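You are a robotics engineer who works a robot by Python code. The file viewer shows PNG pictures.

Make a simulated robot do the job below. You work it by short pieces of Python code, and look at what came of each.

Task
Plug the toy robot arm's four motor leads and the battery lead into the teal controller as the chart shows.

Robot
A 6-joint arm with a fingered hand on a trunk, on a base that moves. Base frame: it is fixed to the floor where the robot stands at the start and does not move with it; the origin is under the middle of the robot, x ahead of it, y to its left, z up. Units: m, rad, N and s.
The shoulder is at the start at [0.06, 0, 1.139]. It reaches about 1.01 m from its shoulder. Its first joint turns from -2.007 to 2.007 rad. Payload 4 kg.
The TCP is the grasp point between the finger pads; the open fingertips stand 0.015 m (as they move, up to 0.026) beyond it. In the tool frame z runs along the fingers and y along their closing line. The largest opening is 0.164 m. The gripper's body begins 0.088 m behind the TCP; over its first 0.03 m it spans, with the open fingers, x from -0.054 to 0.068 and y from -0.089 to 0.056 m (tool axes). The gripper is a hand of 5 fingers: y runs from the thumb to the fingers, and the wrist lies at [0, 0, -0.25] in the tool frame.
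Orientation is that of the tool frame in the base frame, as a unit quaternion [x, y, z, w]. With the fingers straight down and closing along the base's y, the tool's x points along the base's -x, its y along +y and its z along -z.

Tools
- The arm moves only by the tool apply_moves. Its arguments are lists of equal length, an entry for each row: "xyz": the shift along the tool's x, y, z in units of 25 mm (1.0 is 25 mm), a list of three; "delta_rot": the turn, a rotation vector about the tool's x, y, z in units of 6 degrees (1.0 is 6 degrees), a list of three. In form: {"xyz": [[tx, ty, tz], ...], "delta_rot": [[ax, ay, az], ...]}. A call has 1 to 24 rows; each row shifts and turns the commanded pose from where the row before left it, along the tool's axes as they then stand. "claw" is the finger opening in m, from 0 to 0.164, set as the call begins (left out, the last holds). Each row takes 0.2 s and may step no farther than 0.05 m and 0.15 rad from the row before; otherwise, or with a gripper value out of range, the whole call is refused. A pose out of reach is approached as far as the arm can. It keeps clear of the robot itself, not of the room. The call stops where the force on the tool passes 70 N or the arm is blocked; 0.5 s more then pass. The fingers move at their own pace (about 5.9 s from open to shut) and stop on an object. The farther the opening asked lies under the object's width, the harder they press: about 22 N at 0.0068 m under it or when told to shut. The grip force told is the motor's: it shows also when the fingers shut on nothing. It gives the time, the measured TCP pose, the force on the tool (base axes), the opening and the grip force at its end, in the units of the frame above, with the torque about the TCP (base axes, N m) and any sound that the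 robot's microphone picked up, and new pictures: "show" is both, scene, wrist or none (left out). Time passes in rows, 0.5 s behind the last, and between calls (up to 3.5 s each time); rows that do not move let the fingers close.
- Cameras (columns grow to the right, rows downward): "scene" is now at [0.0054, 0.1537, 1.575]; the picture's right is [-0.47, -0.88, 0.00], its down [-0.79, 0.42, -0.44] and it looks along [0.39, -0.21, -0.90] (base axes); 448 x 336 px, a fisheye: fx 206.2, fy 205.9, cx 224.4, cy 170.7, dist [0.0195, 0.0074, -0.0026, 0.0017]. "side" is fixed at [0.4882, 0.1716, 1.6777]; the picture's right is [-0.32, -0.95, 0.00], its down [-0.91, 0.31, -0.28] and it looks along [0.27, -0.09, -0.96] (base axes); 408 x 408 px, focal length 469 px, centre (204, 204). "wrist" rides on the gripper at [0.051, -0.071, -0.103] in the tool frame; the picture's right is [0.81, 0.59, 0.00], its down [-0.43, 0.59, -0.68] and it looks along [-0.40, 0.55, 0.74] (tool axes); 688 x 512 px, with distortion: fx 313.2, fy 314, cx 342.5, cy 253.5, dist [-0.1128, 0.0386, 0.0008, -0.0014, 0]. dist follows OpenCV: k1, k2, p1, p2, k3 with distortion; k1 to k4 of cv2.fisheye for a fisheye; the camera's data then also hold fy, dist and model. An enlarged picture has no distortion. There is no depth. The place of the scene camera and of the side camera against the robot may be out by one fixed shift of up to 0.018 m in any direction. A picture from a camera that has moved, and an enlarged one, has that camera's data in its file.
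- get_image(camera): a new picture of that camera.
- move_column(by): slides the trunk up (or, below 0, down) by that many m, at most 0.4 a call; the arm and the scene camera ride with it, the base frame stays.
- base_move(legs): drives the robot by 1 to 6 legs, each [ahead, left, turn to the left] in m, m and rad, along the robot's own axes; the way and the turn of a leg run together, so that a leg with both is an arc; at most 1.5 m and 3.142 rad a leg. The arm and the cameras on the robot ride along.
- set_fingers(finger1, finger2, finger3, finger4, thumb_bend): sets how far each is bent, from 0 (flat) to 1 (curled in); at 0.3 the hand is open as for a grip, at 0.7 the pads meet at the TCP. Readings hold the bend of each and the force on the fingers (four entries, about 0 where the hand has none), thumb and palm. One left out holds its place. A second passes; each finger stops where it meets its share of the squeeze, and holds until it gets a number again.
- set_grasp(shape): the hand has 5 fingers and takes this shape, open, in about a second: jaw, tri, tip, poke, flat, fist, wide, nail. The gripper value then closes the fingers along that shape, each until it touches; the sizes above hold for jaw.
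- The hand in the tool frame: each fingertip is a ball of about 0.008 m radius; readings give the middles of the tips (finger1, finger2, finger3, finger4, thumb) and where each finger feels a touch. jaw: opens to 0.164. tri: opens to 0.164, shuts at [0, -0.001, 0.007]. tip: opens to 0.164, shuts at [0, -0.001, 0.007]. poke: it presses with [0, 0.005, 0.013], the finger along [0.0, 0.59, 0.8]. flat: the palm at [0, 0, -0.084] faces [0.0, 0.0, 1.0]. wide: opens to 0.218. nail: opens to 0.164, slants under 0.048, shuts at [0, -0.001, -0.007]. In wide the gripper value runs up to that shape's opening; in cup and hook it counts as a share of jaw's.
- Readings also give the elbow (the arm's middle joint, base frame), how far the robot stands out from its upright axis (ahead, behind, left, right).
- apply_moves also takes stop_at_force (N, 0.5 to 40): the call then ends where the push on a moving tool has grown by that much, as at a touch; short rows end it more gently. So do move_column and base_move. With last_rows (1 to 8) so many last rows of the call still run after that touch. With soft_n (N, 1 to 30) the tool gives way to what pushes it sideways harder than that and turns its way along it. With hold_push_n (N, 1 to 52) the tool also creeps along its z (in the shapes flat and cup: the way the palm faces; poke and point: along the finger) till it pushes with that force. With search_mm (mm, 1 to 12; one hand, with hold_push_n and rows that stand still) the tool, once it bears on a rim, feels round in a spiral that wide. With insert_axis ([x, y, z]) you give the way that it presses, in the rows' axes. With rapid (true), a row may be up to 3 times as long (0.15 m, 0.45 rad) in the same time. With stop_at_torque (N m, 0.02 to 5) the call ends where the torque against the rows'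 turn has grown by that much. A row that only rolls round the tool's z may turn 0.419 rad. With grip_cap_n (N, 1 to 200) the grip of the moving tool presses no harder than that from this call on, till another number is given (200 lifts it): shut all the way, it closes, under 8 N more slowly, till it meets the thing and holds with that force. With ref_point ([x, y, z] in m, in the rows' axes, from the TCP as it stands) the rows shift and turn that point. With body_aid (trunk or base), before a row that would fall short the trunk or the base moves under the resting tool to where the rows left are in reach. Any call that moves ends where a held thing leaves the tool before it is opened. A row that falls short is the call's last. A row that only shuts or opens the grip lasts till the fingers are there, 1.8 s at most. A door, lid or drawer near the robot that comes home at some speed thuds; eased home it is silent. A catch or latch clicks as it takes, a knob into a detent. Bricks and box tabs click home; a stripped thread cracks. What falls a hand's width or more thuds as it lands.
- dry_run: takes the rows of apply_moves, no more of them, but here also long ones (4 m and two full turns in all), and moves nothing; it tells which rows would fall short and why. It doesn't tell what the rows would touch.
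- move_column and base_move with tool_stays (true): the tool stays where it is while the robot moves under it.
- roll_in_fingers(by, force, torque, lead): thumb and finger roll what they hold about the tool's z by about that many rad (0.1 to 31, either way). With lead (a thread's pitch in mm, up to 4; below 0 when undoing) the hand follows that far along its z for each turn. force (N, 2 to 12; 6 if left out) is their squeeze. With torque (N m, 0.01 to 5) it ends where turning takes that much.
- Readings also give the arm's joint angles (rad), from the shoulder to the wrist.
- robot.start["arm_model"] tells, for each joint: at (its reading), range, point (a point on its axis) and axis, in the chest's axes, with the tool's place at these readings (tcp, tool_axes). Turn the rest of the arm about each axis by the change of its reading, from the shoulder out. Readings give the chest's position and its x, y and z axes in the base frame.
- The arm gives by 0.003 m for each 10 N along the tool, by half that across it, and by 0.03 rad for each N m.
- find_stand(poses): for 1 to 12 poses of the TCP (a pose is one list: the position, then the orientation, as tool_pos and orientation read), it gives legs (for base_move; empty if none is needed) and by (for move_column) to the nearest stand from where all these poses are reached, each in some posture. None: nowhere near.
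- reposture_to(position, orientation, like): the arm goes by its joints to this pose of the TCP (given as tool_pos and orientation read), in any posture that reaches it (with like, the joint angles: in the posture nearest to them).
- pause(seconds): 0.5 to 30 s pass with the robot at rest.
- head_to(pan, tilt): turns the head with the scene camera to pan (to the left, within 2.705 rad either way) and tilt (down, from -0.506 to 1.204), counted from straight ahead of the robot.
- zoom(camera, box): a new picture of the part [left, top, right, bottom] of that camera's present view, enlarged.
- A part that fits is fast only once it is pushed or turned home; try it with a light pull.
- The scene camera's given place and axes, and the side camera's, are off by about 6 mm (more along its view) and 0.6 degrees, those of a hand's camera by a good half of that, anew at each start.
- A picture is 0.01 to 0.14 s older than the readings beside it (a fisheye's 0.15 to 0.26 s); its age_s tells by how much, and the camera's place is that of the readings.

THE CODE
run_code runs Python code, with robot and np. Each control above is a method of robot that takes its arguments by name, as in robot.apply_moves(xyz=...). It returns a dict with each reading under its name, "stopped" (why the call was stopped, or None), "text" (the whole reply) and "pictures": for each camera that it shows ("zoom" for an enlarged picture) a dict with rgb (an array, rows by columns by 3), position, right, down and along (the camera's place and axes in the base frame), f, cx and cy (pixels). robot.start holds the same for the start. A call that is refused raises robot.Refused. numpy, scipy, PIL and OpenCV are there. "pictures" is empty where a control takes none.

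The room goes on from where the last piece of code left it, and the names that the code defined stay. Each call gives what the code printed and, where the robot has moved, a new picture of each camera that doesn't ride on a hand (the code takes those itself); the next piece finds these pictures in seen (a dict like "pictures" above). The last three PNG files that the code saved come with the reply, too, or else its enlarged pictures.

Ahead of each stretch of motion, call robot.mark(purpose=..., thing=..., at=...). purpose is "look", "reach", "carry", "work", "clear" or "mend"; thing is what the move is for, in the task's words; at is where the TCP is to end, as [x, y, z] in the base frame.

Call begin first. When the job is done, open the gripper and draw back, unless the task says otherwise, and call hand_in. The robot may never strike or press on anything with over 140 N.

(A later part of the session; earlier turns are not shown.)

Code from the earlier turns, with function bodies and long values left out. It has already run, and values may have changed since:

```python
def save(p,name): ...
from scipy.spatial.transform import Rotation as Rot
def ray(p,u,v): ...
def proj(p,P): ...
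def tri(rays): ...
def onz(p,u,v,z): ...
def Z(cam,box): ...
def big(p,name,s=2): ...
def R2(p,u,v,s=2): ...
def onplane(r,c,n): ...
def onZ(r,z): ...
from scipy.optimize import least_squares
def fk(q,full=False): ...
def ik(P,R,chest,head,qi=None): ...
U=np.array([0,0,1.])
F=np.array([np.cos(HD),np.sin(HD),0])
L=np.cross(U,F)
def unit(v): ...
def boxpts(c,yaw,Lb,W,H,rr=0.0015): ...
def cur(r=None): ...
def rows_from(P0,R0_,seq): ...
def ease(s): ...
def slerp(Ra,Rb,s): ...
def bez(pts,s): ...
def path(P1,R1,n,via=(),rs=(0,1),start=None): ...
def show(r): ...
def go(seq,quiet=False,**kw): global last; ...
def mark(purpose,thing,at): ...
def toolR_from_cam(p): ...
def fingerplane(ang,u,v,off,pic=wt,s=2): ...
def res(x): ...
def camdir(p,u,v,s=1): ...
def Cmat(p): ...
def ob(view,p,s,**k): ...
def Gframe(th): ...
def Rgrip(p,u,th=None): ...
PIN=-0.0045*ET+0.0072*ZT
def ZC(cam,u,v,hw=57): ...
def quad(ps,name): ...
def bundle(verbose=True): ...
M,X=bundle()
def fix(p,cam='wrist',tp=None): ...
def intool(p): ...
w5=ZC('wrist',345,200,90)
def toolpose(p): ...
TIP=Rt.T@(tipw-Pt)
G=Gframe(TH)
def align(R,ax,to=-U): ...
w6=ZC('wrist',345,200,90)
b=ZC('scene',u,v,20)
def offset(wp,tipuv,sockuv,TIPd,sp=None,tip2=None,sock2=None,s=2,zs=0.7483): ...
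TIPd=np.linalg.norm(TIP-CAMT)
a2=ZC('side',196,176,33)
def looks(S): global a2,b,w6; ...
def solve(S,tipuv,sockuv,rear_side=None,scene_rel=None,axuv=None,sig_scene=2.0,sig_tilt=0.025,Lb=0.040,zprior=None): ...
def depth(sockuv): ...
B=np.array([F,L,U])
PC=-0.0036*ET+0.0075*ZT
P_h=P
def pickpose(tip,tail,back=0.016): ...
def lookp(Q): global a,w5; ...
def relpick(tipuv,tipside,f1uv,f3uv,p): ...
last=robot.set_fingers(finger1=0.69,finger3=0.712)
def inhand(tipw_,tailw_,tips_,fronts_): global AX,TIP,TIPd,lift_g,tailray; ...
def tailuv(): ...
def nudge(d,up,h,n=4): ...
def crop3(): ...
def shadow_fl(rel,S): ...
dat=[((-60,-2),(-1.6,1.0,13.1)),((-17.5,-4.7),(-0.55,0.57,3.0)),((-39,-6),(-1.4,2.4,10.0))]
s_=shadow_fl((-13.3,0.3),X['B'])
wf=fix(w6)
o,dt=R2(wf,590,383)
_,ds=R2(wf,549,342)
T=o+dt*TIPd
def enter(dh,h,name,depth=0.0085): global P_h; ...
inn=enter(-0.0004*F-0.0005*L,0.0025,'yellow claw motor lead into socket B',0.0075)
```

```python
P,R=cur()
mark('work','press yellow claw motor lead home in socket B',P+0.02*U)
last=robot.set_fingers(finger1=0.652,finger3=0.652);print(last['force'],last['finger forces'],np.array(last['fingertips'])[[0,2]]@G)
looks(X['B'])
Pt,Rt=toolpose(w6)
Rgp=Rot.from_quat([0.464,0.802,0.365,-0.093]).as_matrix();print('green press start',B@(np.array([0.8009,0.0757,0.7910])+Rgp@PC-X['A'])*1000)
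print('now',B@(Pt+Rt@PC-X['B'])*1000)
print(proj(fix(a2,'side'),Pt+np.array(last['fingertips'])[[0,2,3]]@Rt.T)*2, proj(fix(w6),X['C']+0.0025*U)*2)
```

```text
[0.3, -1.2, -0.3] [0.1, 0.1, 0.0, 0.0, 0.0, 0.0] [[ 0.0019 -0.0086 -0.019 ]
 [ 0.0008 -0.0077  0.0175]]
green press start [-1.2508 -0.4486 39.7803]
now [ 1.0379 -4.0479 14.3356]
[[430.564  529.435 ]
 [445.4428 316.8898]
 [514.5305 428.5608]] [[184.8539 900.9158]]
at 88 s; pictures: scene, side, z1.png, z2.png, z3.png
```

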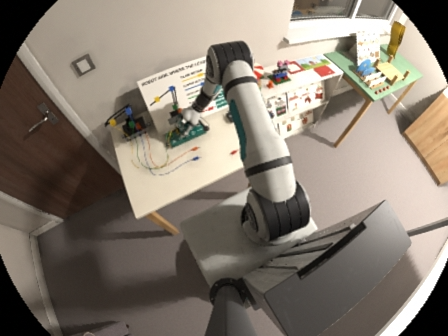

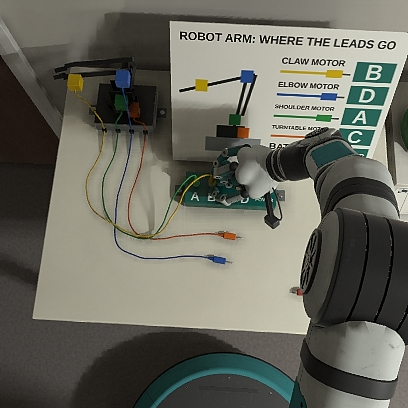

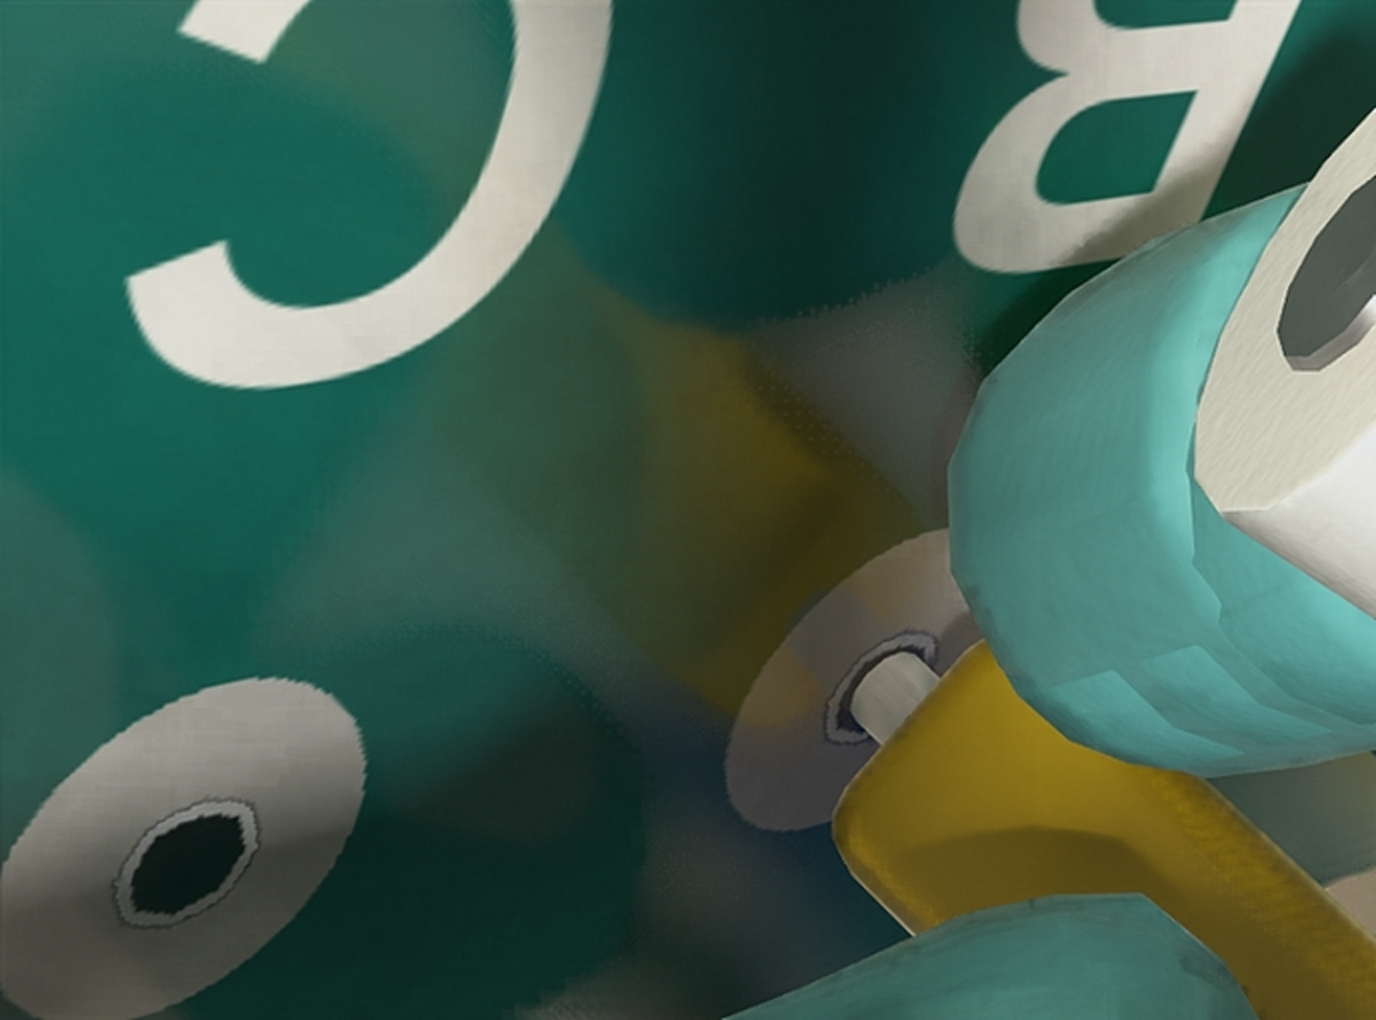

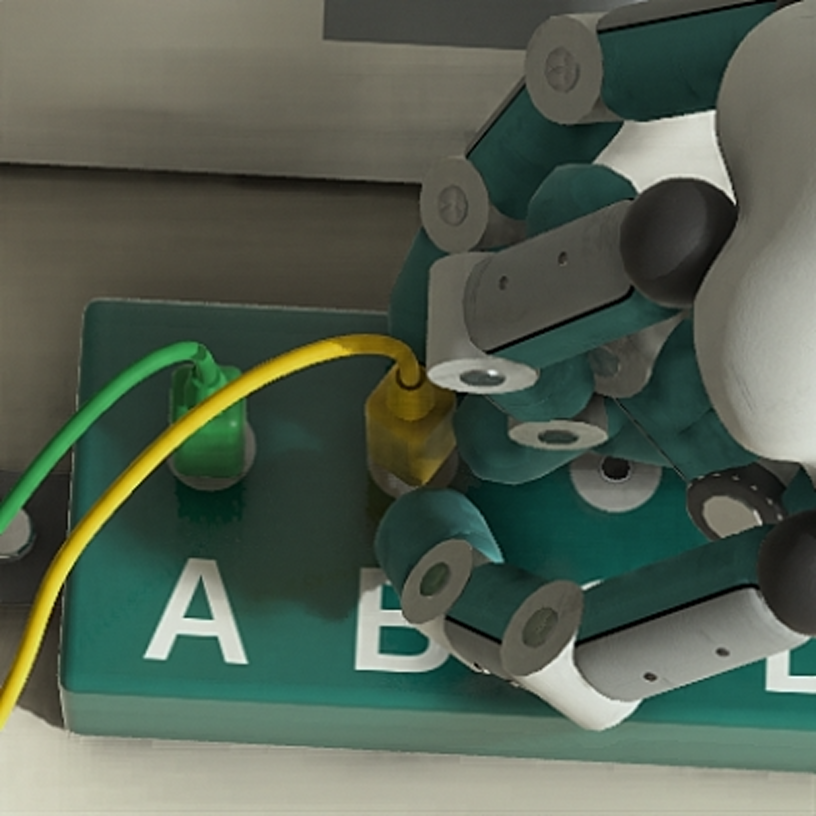

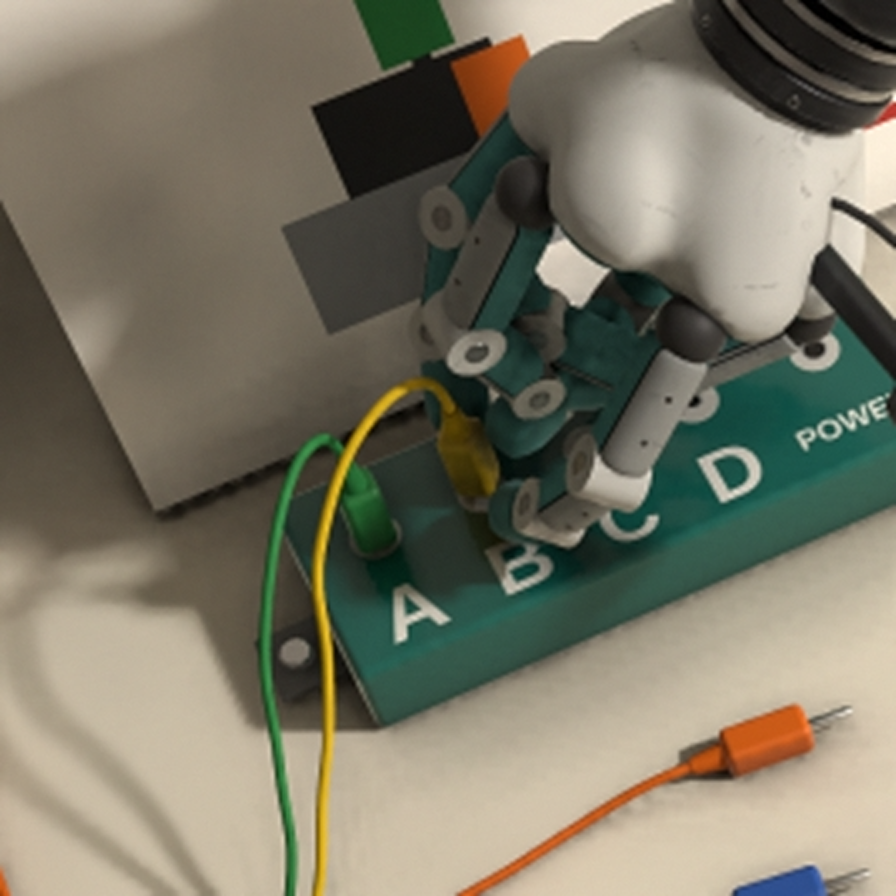

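```python
def handoff(obs_,wp=None):
    wf=fix(wp or w6)
    s=least_squares(lambda x:np.r_[np.concatenate([np.cross(X[k]-wf['position']-x,R2(wf,*uv)[1])/0.00012 for k,uv in obs_.items()]),(x-[0,0,-0.002])/0.002],np.zeros(3),x_scale=0.001)
    return s.x
dl=handoff({'B':(882,688),'C':(187,863)});off=B@(Pt+dl+Rt@PC-X['B']);print(B@dl*1000,off*1000)
P,R=cur();mv=(np.array([0,0.0003,0.0405])-off)@B;print(B@mv*1000)
go(path(P+mv,R,5,via=[P+0.012*U-0.004*L,P+0.026*U]),quiet=True)
last=robot.set_fingers(finger1=0.688,finger3=0.688);print(last['force'],last['finger forces'],np.array(last['fingertips'])[[0,2]]@G)
looks(X['B'])
```

```text
[-0.0301 -1.1547 -0.8622] [ 1.0078 -5.2027 13.4734]
[-1.0078  5.5027 27.0266]
err mm [-0.5  0.3  0.6] deg [ 0.04 -0.1  -0.14]
[0.4, 0.6, 0.2] [0.0, 0.0, 0.0, 0.0, 0.1, 0.0] [[ 0.0024 -0.008  -0.0123]
 [ 0.0028 -0.0077  0.0109]]
at 91 s; pictures: scene, side, z1.png, z2.png, z3.png
```

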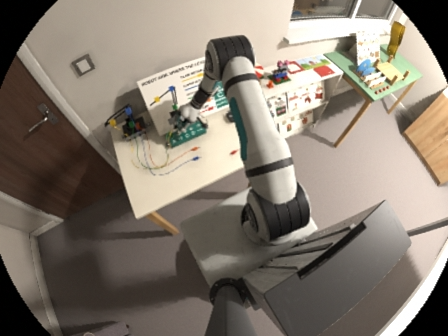

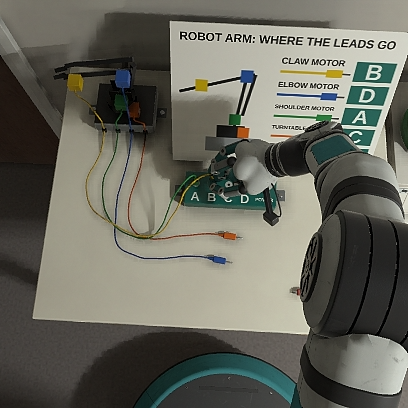

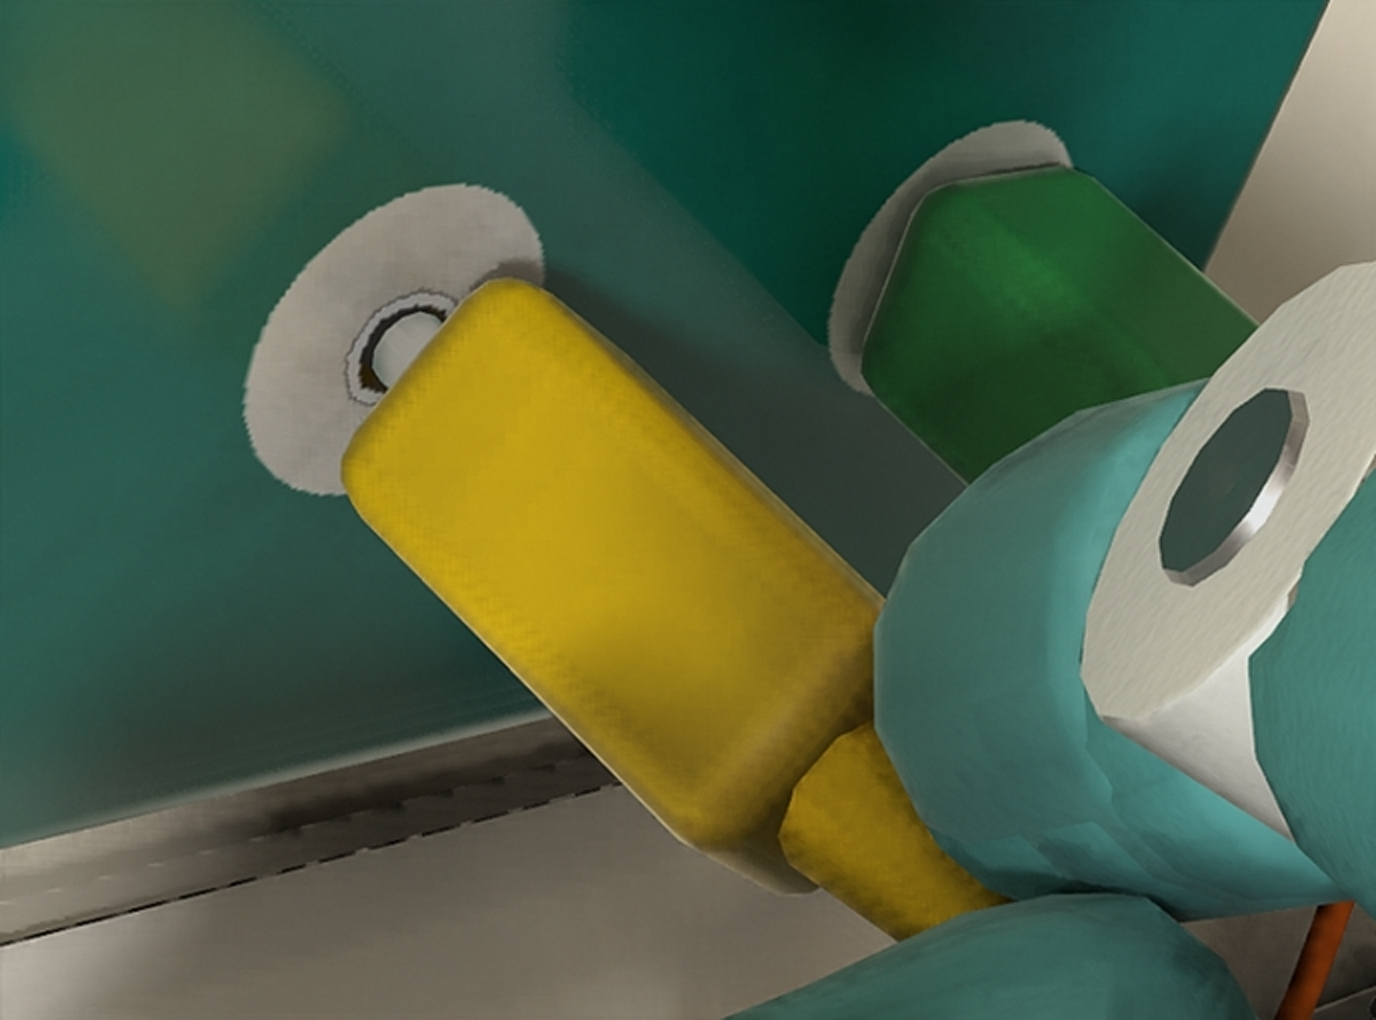

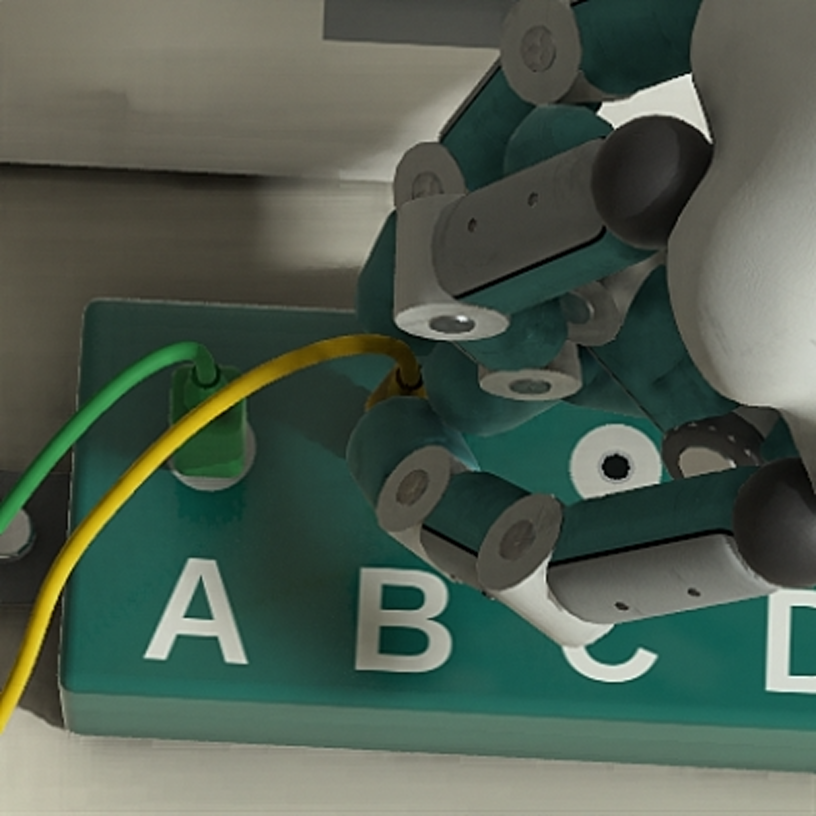

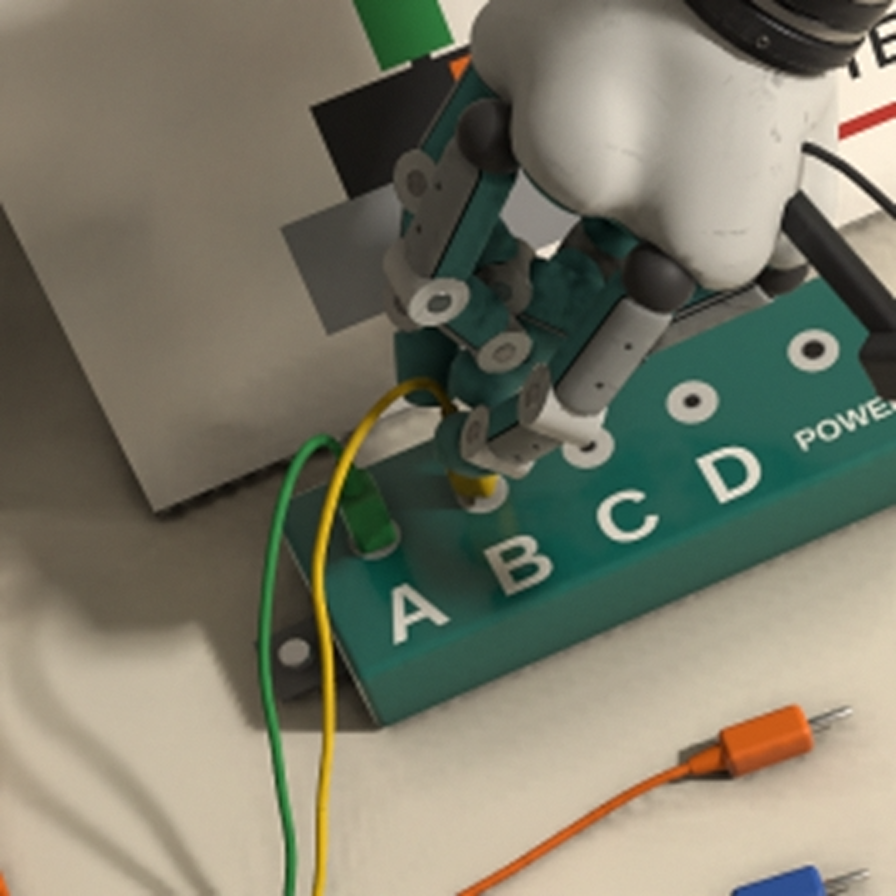

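```python
last=robot.set_fingers(finger1=0.695,finger3=0.695);print(last['force'],last['finger forces'],np.array(last['fingertips'])[[0,2]]@G)
def press(dh,depth=0.0145):
    global P_h
    P,R=cur();P_h=P
    go([(P-z*U+dh*min(1,0.5+z*400),R) for z in np.arange(0.0005,depth+1e-4,0.00175)],stop_at_force=22)
    print('down',(cur()[0]-P_h)*1000)
press(-0.0008*F-0.0008*L)
looks(X['B'])
```

```text
[-1.0, 0.1, 0.7] [0.0, 0.0, 0.0, 0.0, 0.0, 0.0] [[ 0.0026 -0.006  -0.0113]
 [ 0.0027 -0.0073  0.0104]]
clock: 93.8
tool_pos: [0.7879, 0.0448, 0.7839]
orientation: [0.443, 0.818, 0.367, -0.022]
force: [-1.1, 0.0, 14.1]
wrist_torque: [0.11, 0.01, 0.0]
gripper_width: 0.0496
gripper_force: 8.6
bend: [0.69, 0.91, 0.69, 0.81, 1.0]
finger forces: [11.3, 0.0, 5.8, 0.1, 0.1, 0.0]
fingertips: [[0.01, -0.0032, 0.006], [-0.0075, -0.0113, -0.031], [-0.0062, 0.0083, 0.0066], [0.0057, 0.0023, -0.0109], [0.0001, 0.0311, -0.0483]]
touch: [[0.0071, -0.0046, 0.0078], -, [-0.0044, 0.0052, 0.0107], -, -]
joint angles: [0.175, 1.049, 0.0, 1.501, 0.956, 0.983, -1.861]
joints allow a turn about the tool's z of: [4.887, -1.047]
heard: snap
err mm [0.7 0.1 6.2] deg [0.15 0.   0.13]
down [-0.3 -0.3 -8.3]
at 94 s; pictures: scene, side, z1.png, z2.png, z3.png
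```

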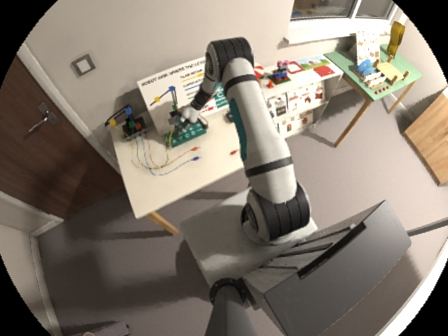

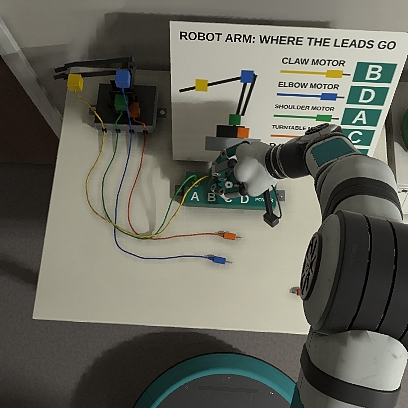

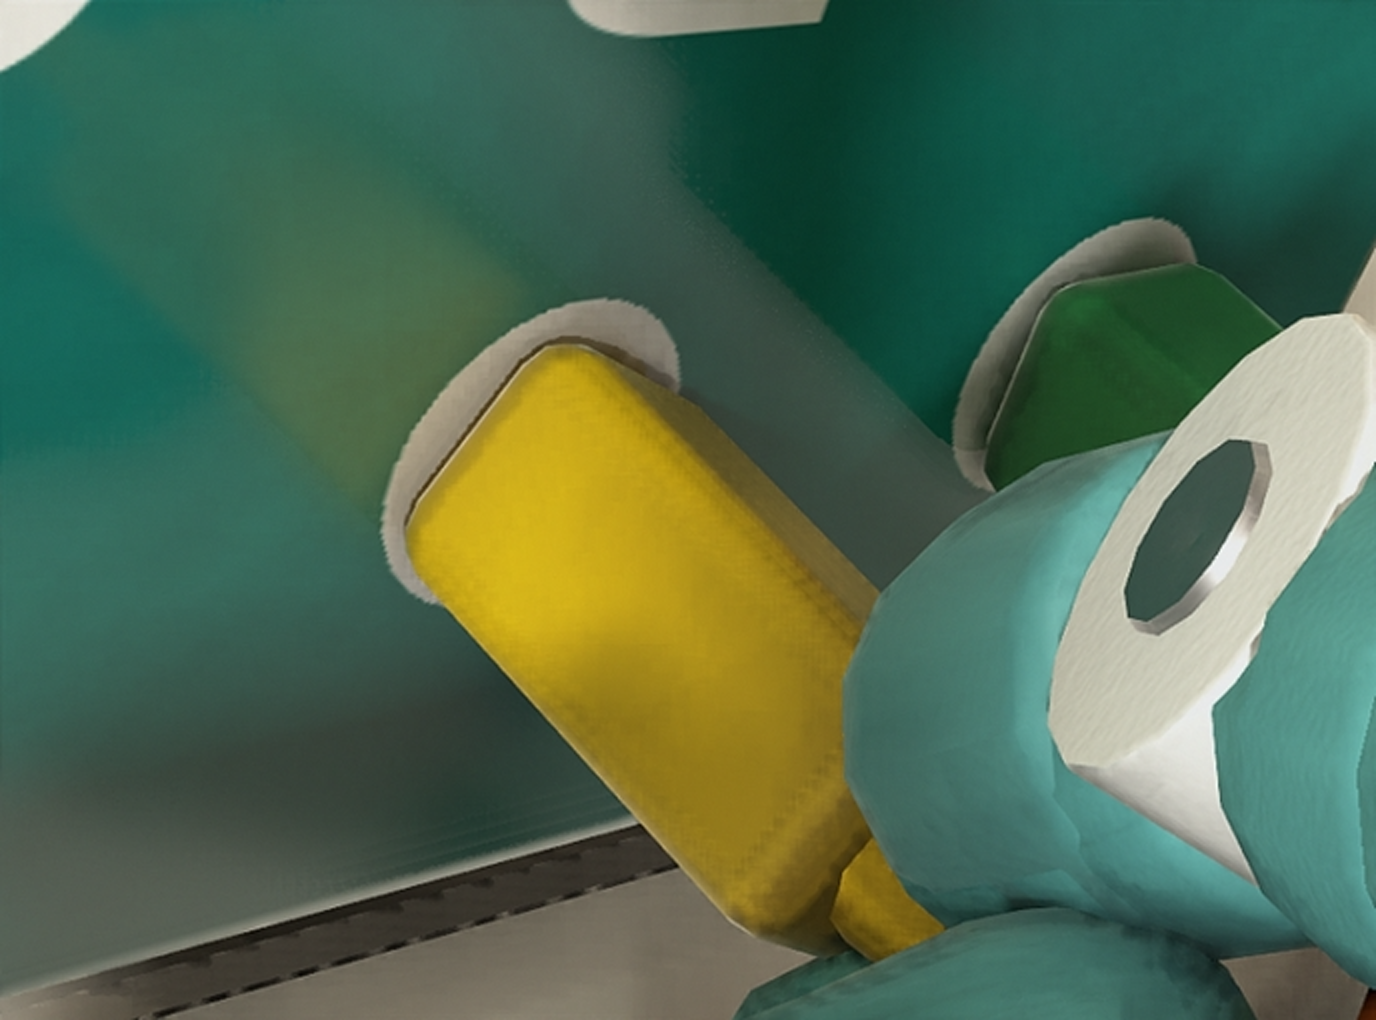

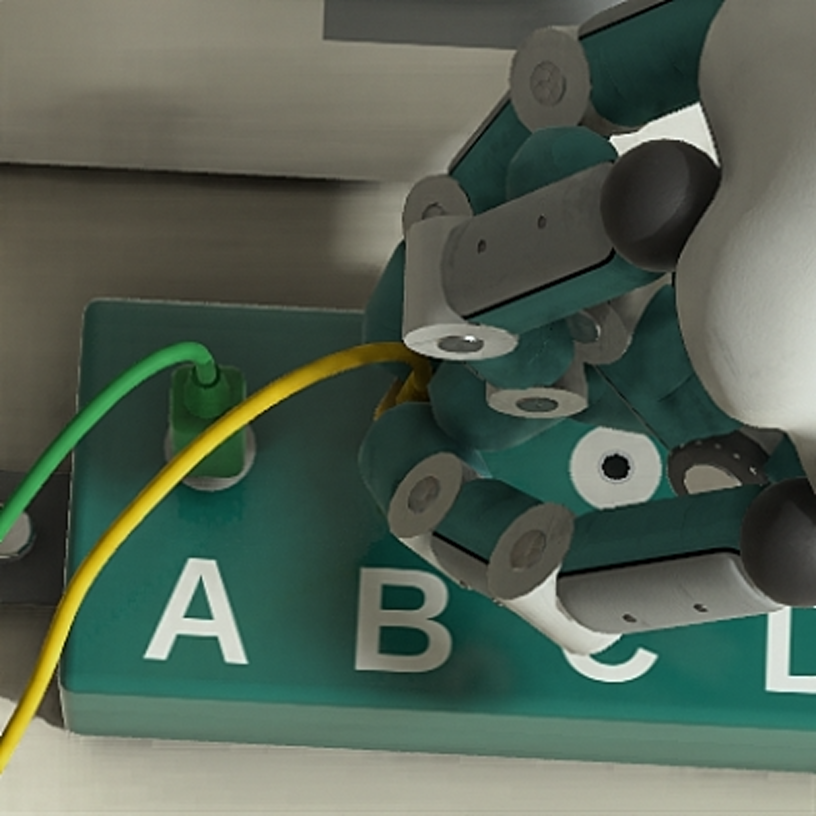

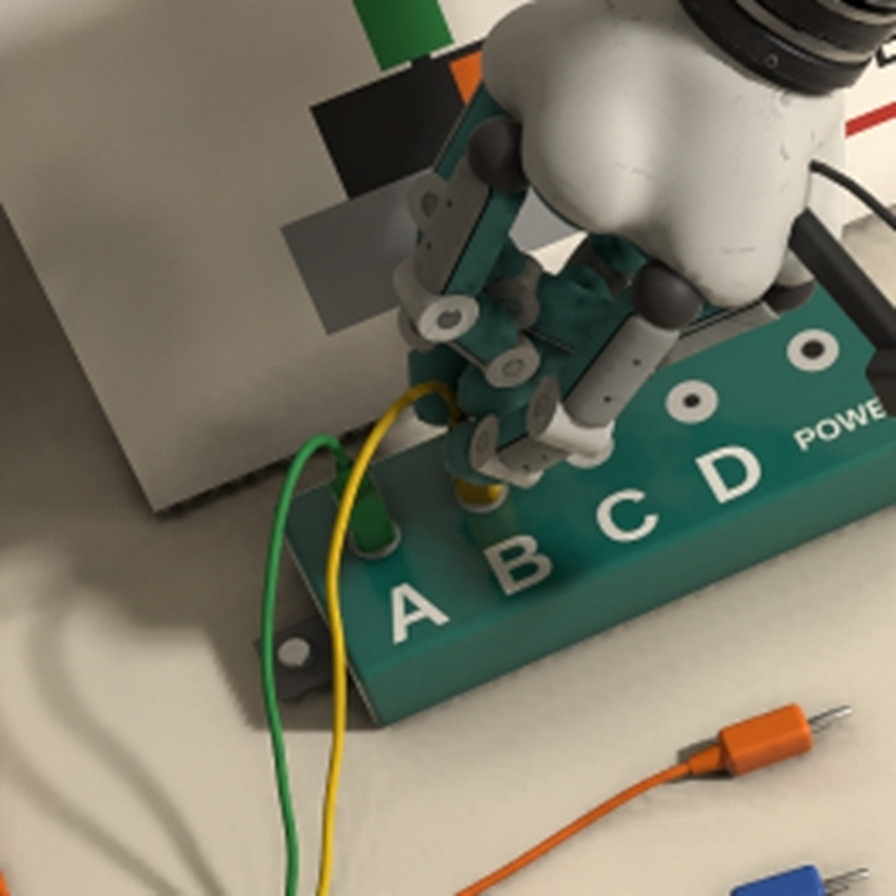

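```python
def letgo(name,f1=0.658,f3=0.666):
    global last
    P,R=cur();mark('clear',name,P+0.03*U-0.03*L)
    go([(P+0.004*U,R),(P+0.0085*U,R)],quiet=True);print(last['force'],last['finger forces'])
    last=robot.set_fingers(finger1=f1,finger3=f3);print(last['force'],last['finger forces'],np.array(last['fingertips'])[[0,2]]@G)
letgo('yellow claw motor lead')
looks(X['B'])
a=ZC('side',215,225,45);big(a,'z1.png',2)
print(proj(fix(a,'side'),[X['otip'],X['otail'],X['btip'],X['btail']])*2)
```

```text
err mm [-0.5  0.8 -5. ] deg [-0.19  0.14 -0.09]
[0.5, 0.4, 0.9] [0.1, 0.1, 1.0, 0.1, 0.0, 0.0]
[-1.3, 1.7, 0.7] [0.1, 0.1, 0.1, 0.0, 0.1, 0.0] [[-0.0004 -0.0085 -0.0181]
 [ 0.0021 -0.008   0.0151]]
[[658.7674 525.9181]
 [441.4501 493.3697]
 [558.861  756.2884]
 [337.4801 718.9138]]
at 96 s; pictures: scene, side, z2.png, z3.png, z1.png
```

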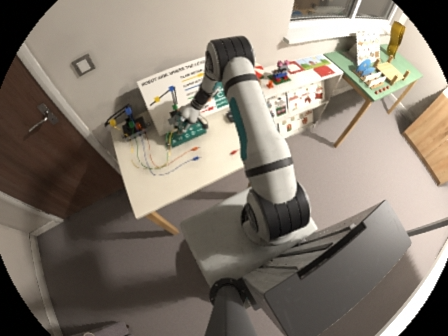

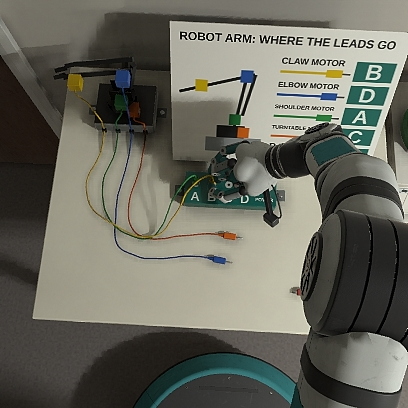

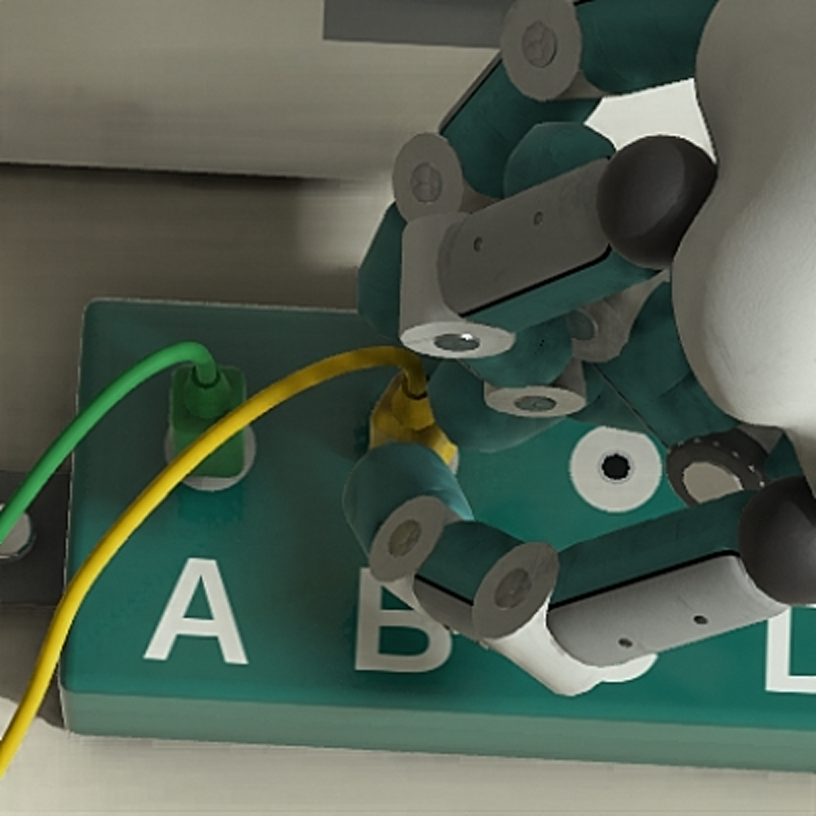

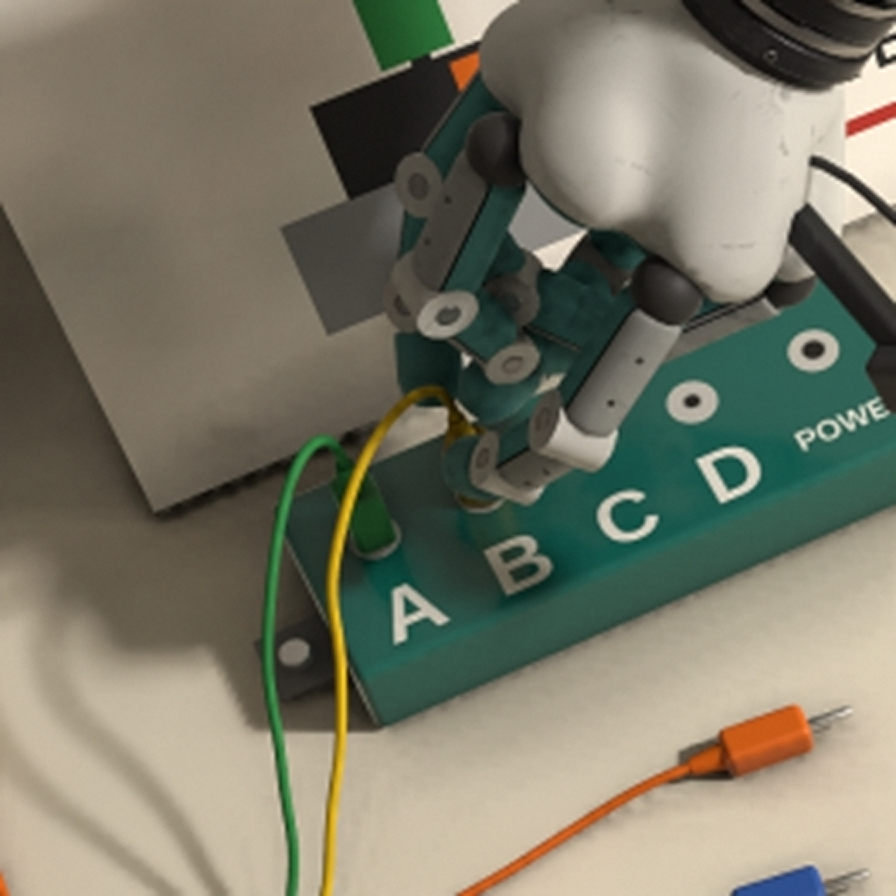

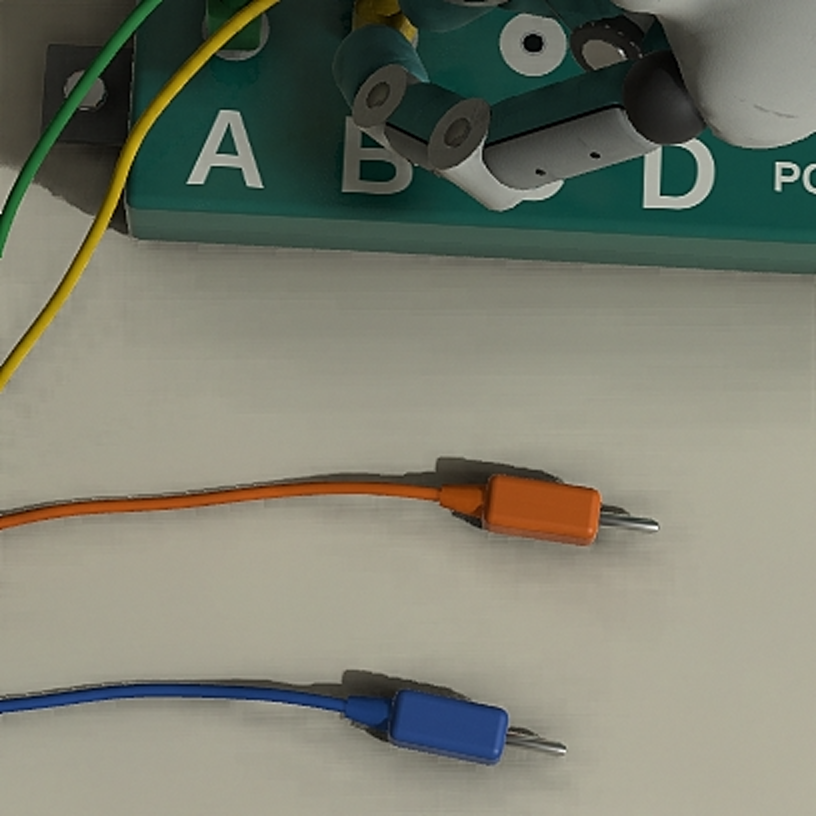

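```python
Pt,Rt=toolpose(w6);af=fix(a,'side')
X['btip2']=onZ(R2(af,567,750),0.7243);X['btail2']=onZ(R2(af,346,706),0.7243)
n3=np.array([-0.809,-0.588,0])
Q,e=tri([R2(fix(a2,'side'),538,43),R2(fix(b,'scene'),418,184)]);q=Rt.T@(Q-Pt);print(e,q@n3);PIP3=q-(q@n3)*n3;print(PIP3,G.T@(PIP3-PIN))
Q,e=tri([R2(fix(a2,'side'),425,182),R2(fix(b,'scene'),400,303)]);q=Rt.T@(Q-Pt);print(e,q@n3);DIP3=q-(q@n3)*n3;print(DIP3,G.T@(DIP3-PIN))
ed=[B@onZ(R2(af,*uv),0.7185) for uv in ((135,239),(816,272))];print(ed)
po=unit((X['otip']-X['otail'])*[1,1,0]);print(B@po)
BASE3=np.array([-0.588*0.045,0.809*0.045,-0.083])
for th in (46,40):
  for yw in (0,6,9,12):
    p=Rot.from_euler('z',yw,degrees=True).apply(po);R_=Rgrip(p,U,np.radians(th));Q=X['otail']+0.018*po;Q[2]=0.7285
    pts=np.array([B@(Q+R_@(s*PIP3+(1-s)*o_-PIN)) for o_ in (DIP3,BASE3) for s in np.linspace(0,1,11)])
    dist=np.hypot(np.maximum(ed[0][0]-pts[:,0],0),np.maximum(pts[:,2]-0.7495,0))
    print(th,yw,pts[10],'clear mm',round((dist.min()-0.0095)*1000,1))
```

```text
[0.0016, 0.0016] -0.010101920231849673
[-0.0278  0.0383 -0.0408] [-0.0415  0.026   0.045 ]
[0.001, 0.001] -0.009475199337366015
[-0.0188  0.0258 -0.0103] [-0.0163  0.0083  0.0303]
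[array([0.6723, 0.4001, 0.7185]), array([0.6719, 0.2414, 0.7185])]
[-0.1043 -0.9945  0.    ]
46 0 [0.6608 0.3453 0.7545] clear mm 3.0
46 6 [0.6567 0.3502 0.7545] clear mm 6.9
46 9 [0.6545 0.3525 0.7545] clear mm 9.0
46 12 [0.6521 0.3547 0.7545] clear mm 11.3
40 0 [0.6605 0.3424 0.7587] clear mm 5.5
40 6 [0.6567 0.3473 0.7587] clear mm 8.6
40 9 [0.6546 0.3496 0.7587] clear mm 10.4
40 12 [0.6524 0.3518 0.7587] clear mm 12.4
at 96 s; pictures: none, as the robot has not moved
```

```python
def pickpose2(tip,tail,back=0.017,yaw=0,roll=1.0):
    p0=unit((tip-tail)*[1,1,0]);p=Rot.from_euler('z',yaw,degrees=True).apply(p0);R=Rot.from_rotvec(-np.radians(roll)*p).as_matrix()@Rgrip(p,U);Q=tail+back*p0+0.0012*np.cross(U,p0);Q[2]=0.7285
    return Q-R@PIN,R,p0
def chk(seq): print(robot.dry_run(**rows_from(*cur(),seq))['text'].split('\n')[0],'max rot',max(np.linalg.norm(rows_from(*cur(),seq)['delta_rot'],axis=1))*np.radians(6),'max step',max(np.linalg.norm(rows_from(*cur(),seq)['xyz'],axis=1))*0.025)
Pk,Rk,pk=pickpose2(X['otip'],X['otail'],yaw=2.5)
P,R=cur();Ph=Pk+0.016*U-0.003*pk
seq=path(Ph,Rk,22,via=[P+0.025*U-0.06*L,P+0.04*U-0.06*L-0.085*F,Ph+0.045*U-0.01*L],rs=(0.12,0.97))
chk(seq);print(np.array([B@(p+r_@PIN) for p,r_ in seq])[1::3])
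mark('reach','orange turntable motor lead',Pk)
go(seq)
lookp(X['otail']+0.02*pk)
Pt,Rt=toolpose(w5);print(proj(fix(a,'side'),Pt+np.array(last['fingertips'])[[0,2]]@Rt.T)*2)
```

```text
every row is in reach max rot 0.12987578223928514 max step 0.011488913718142264
[[0.7127 0.3403 0.7873]
 [0.7064 0.3207 0.7959]
 [0.6834 0.3013 0.8041]
 [0.6501 0.2951 0.8024]
 [0.625  0.3006 0.7869]
 [0.615  0.3081 0.7647]
 [0.6133 0.3119 0.7481]]
clock: 100.4
tool_pos: [0.688, 0.0621, 0.7515]
orientation: [0.467, 0.793, -0.389, 0.031]
force: [-0.4, -0.3, -0.2]
wrist_torque: [-0.02, 0.0, -0.03]
gripper_width: 0.0519
gripper_force: 0.0
bend: [0.65, 0.91, 0.66, 0.81, 1.0]
finger forces: [0.0, 0.0, 0.0, 0.0, 0.0, 0.0]
fingertips: [[0.0184, -0.0055, 0.0056], [-0.0075, -0.0113, -0.031], [-0.0091, 0.0129, 0.0072], [0.0075, 0.0013, -0.0106], [0.0001, 0.0319, -0.047]]
joint angles: [-0.429, 1.072, 0.0, 1.614, -0.806, 1.073, 0.157]
joints allow a turn about the tool's z of: [2.793, -3.142]
err mm [ 1.3  0.3 -1.2] deg [-0.09 -0.31  0.21]
[[355.39   472.2449]
 [384.051  289.6219]]
at 100 s; pictures: scene, side, z1.png, z2.png
```

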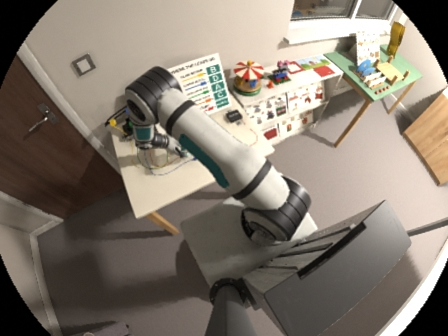

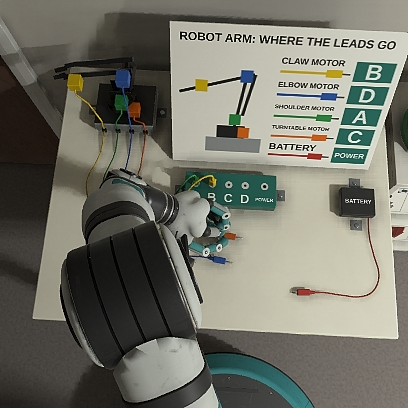

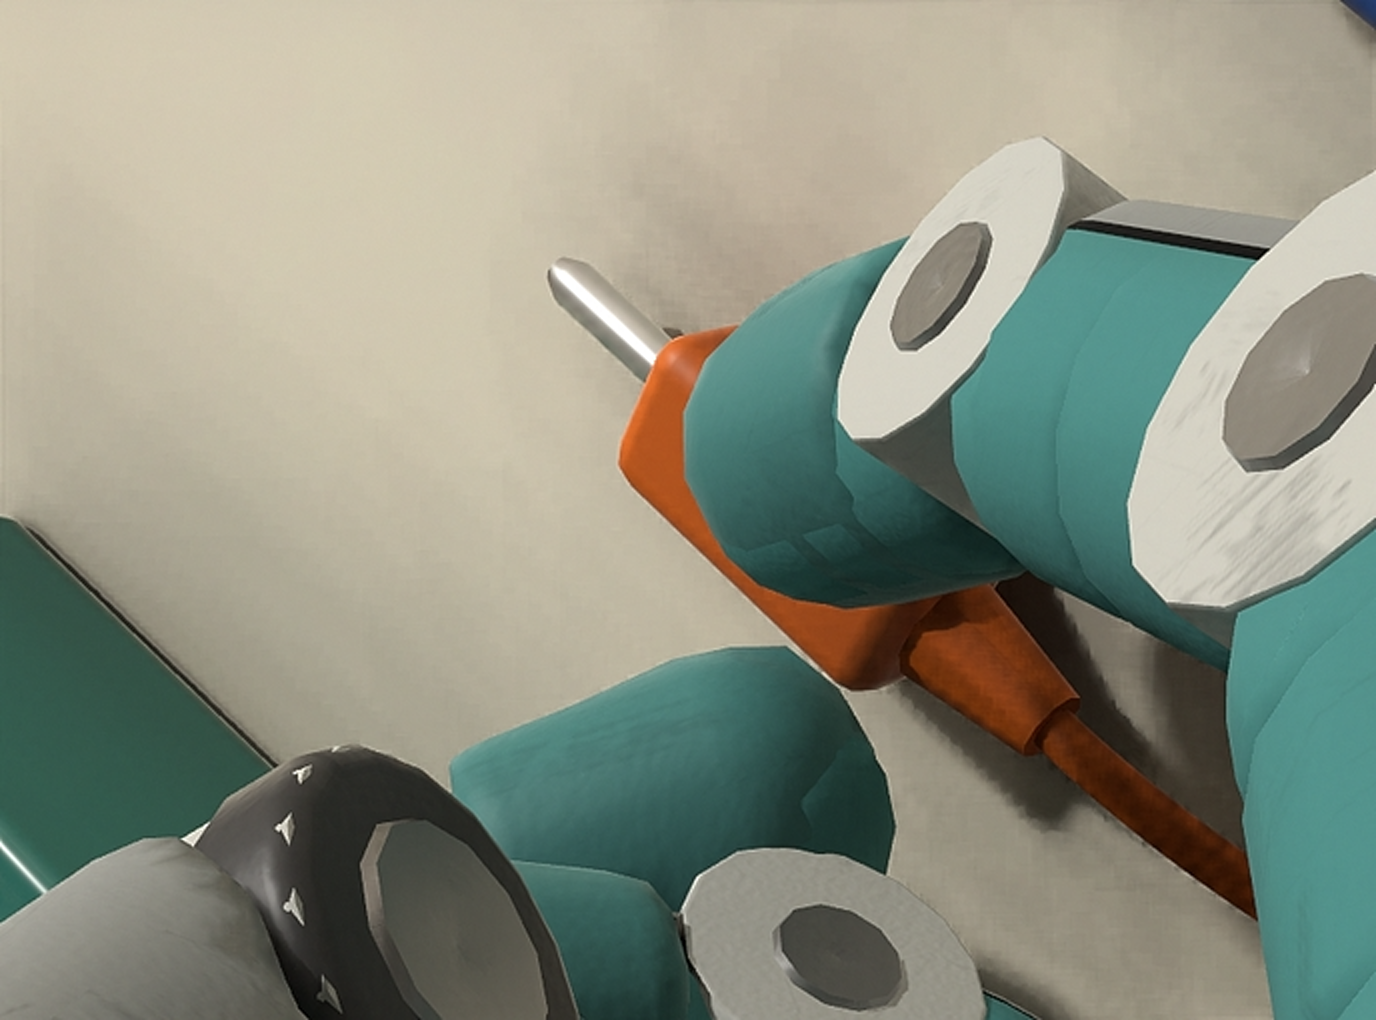

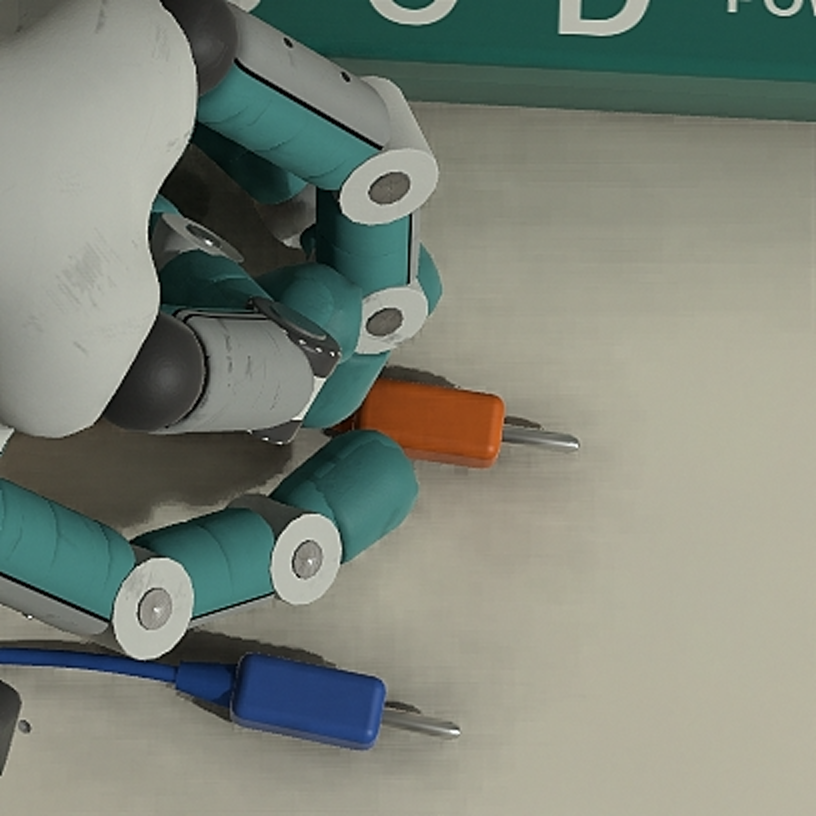

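```python
def relpick(tipuv,tipside,f1uv,f3uv,p):
    Pt,Rt=toolpose(w5);af=fix(a,'side');ft=Pt+np.array(last['fingertips'])[[0,2]]@Rt.T
    mid=np.mean([onZ(R2(af,*uv),f[2]) for uv,f in zip((f1uv,f3uv),ft)],0)
    T=onZ(R2(af,*tipside),0.7248);Bp=np.array([p,np.cross(U,p),U]);s1=Bp@(T-mid)
    Tw=onZ(R2(fix(w5),*tipuv),0.7248);s2=Bp@(Tw-ft.mean(0));print('side',s1*1000,'wrist',s2*1000,'tool z',Pt[2])
    return 0.5*(s1+s2),Pt[2]
def touchdown(rel,z,p,want=0.0325):
    P,R=cur();dh=(rel[0]-want)*p+rel[1]*np.cross(U,p);h=z-0.7372;print('dh',dh*1000,'h',h*1000)
    zs=[0.002,0.005,0.5*(0.005+h-0.003),h-0.003,h-0.0018]+list(np.arange(h-0.001,h+0.0035,0.0006))
    go([(P+dh*min(1,0.5*(i+1))-z*U,R) for i,z in enumerate(zs)],stop_at_force=1.3)
    lookp(cur()[0]+cur()[1]@(0.5*(PIN+TIP)));print(np.array(last['fingertips'])[[0,2]]@G)
rel,z=relpick((555,265),(580,443),(369,480),(392,286),pk)
touchdown(rel,z,pk)
```

```text
side [ 36.6732  -1.1362 -18.1061] wrist [ 38.1398  -0.9355 -18.1061] tool z 0.7514531018525294
dh [-3.2172 -3.8466  0.    ] h 14.253101852529483
clock: 103.2
tool_pos: [0.684, 0.0586, 0.7378]
orientation: [0.468, 0.793, -0.388, 0.031]
force: [-2.9, -0.4, 0.8]
wrist_torque: [0.0, -0.11, 0.03]
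gripper_width: 0.0526
gripper_force: 1.9
bend: [0.65, 0.91, 0.67, 0.81, 1.0]
finger forces: [0.0, 0.0, 3.4, 0.1, 0.1, 0.0]
fingertips: [[0.017, -0.0062, 0.006], [-0.0075, -0.0113, -0.031], [-0.0094, 0.013, 0.0048], [0.0075, 0.0013, -0.0106], [0.0001, 0.0309, -0.048]]
touch: [-, -, [-0.0345, 0.0471, -0.0372], -, -]
joint angles: [-0.424, 1.101, 0.0, 1.606, -0.82, 1.054, 0.173]
joints allow a turn about the tool's z of: [2.793, -3.142]
stopped in row 12: the force on the tool changed by as much as was asked; the commanded pose now lies on the row's line, as far along as the tool got
err mm [-0.8  0.3  3.8] deg [ 0.09 -0.1  -0.09]
[[ 0.0009 -0.0077 -0.0174]
 [-0.     -0.0069  0.0152]]
at 103 s; pictures: scene, side, z1.png, z2.png
```

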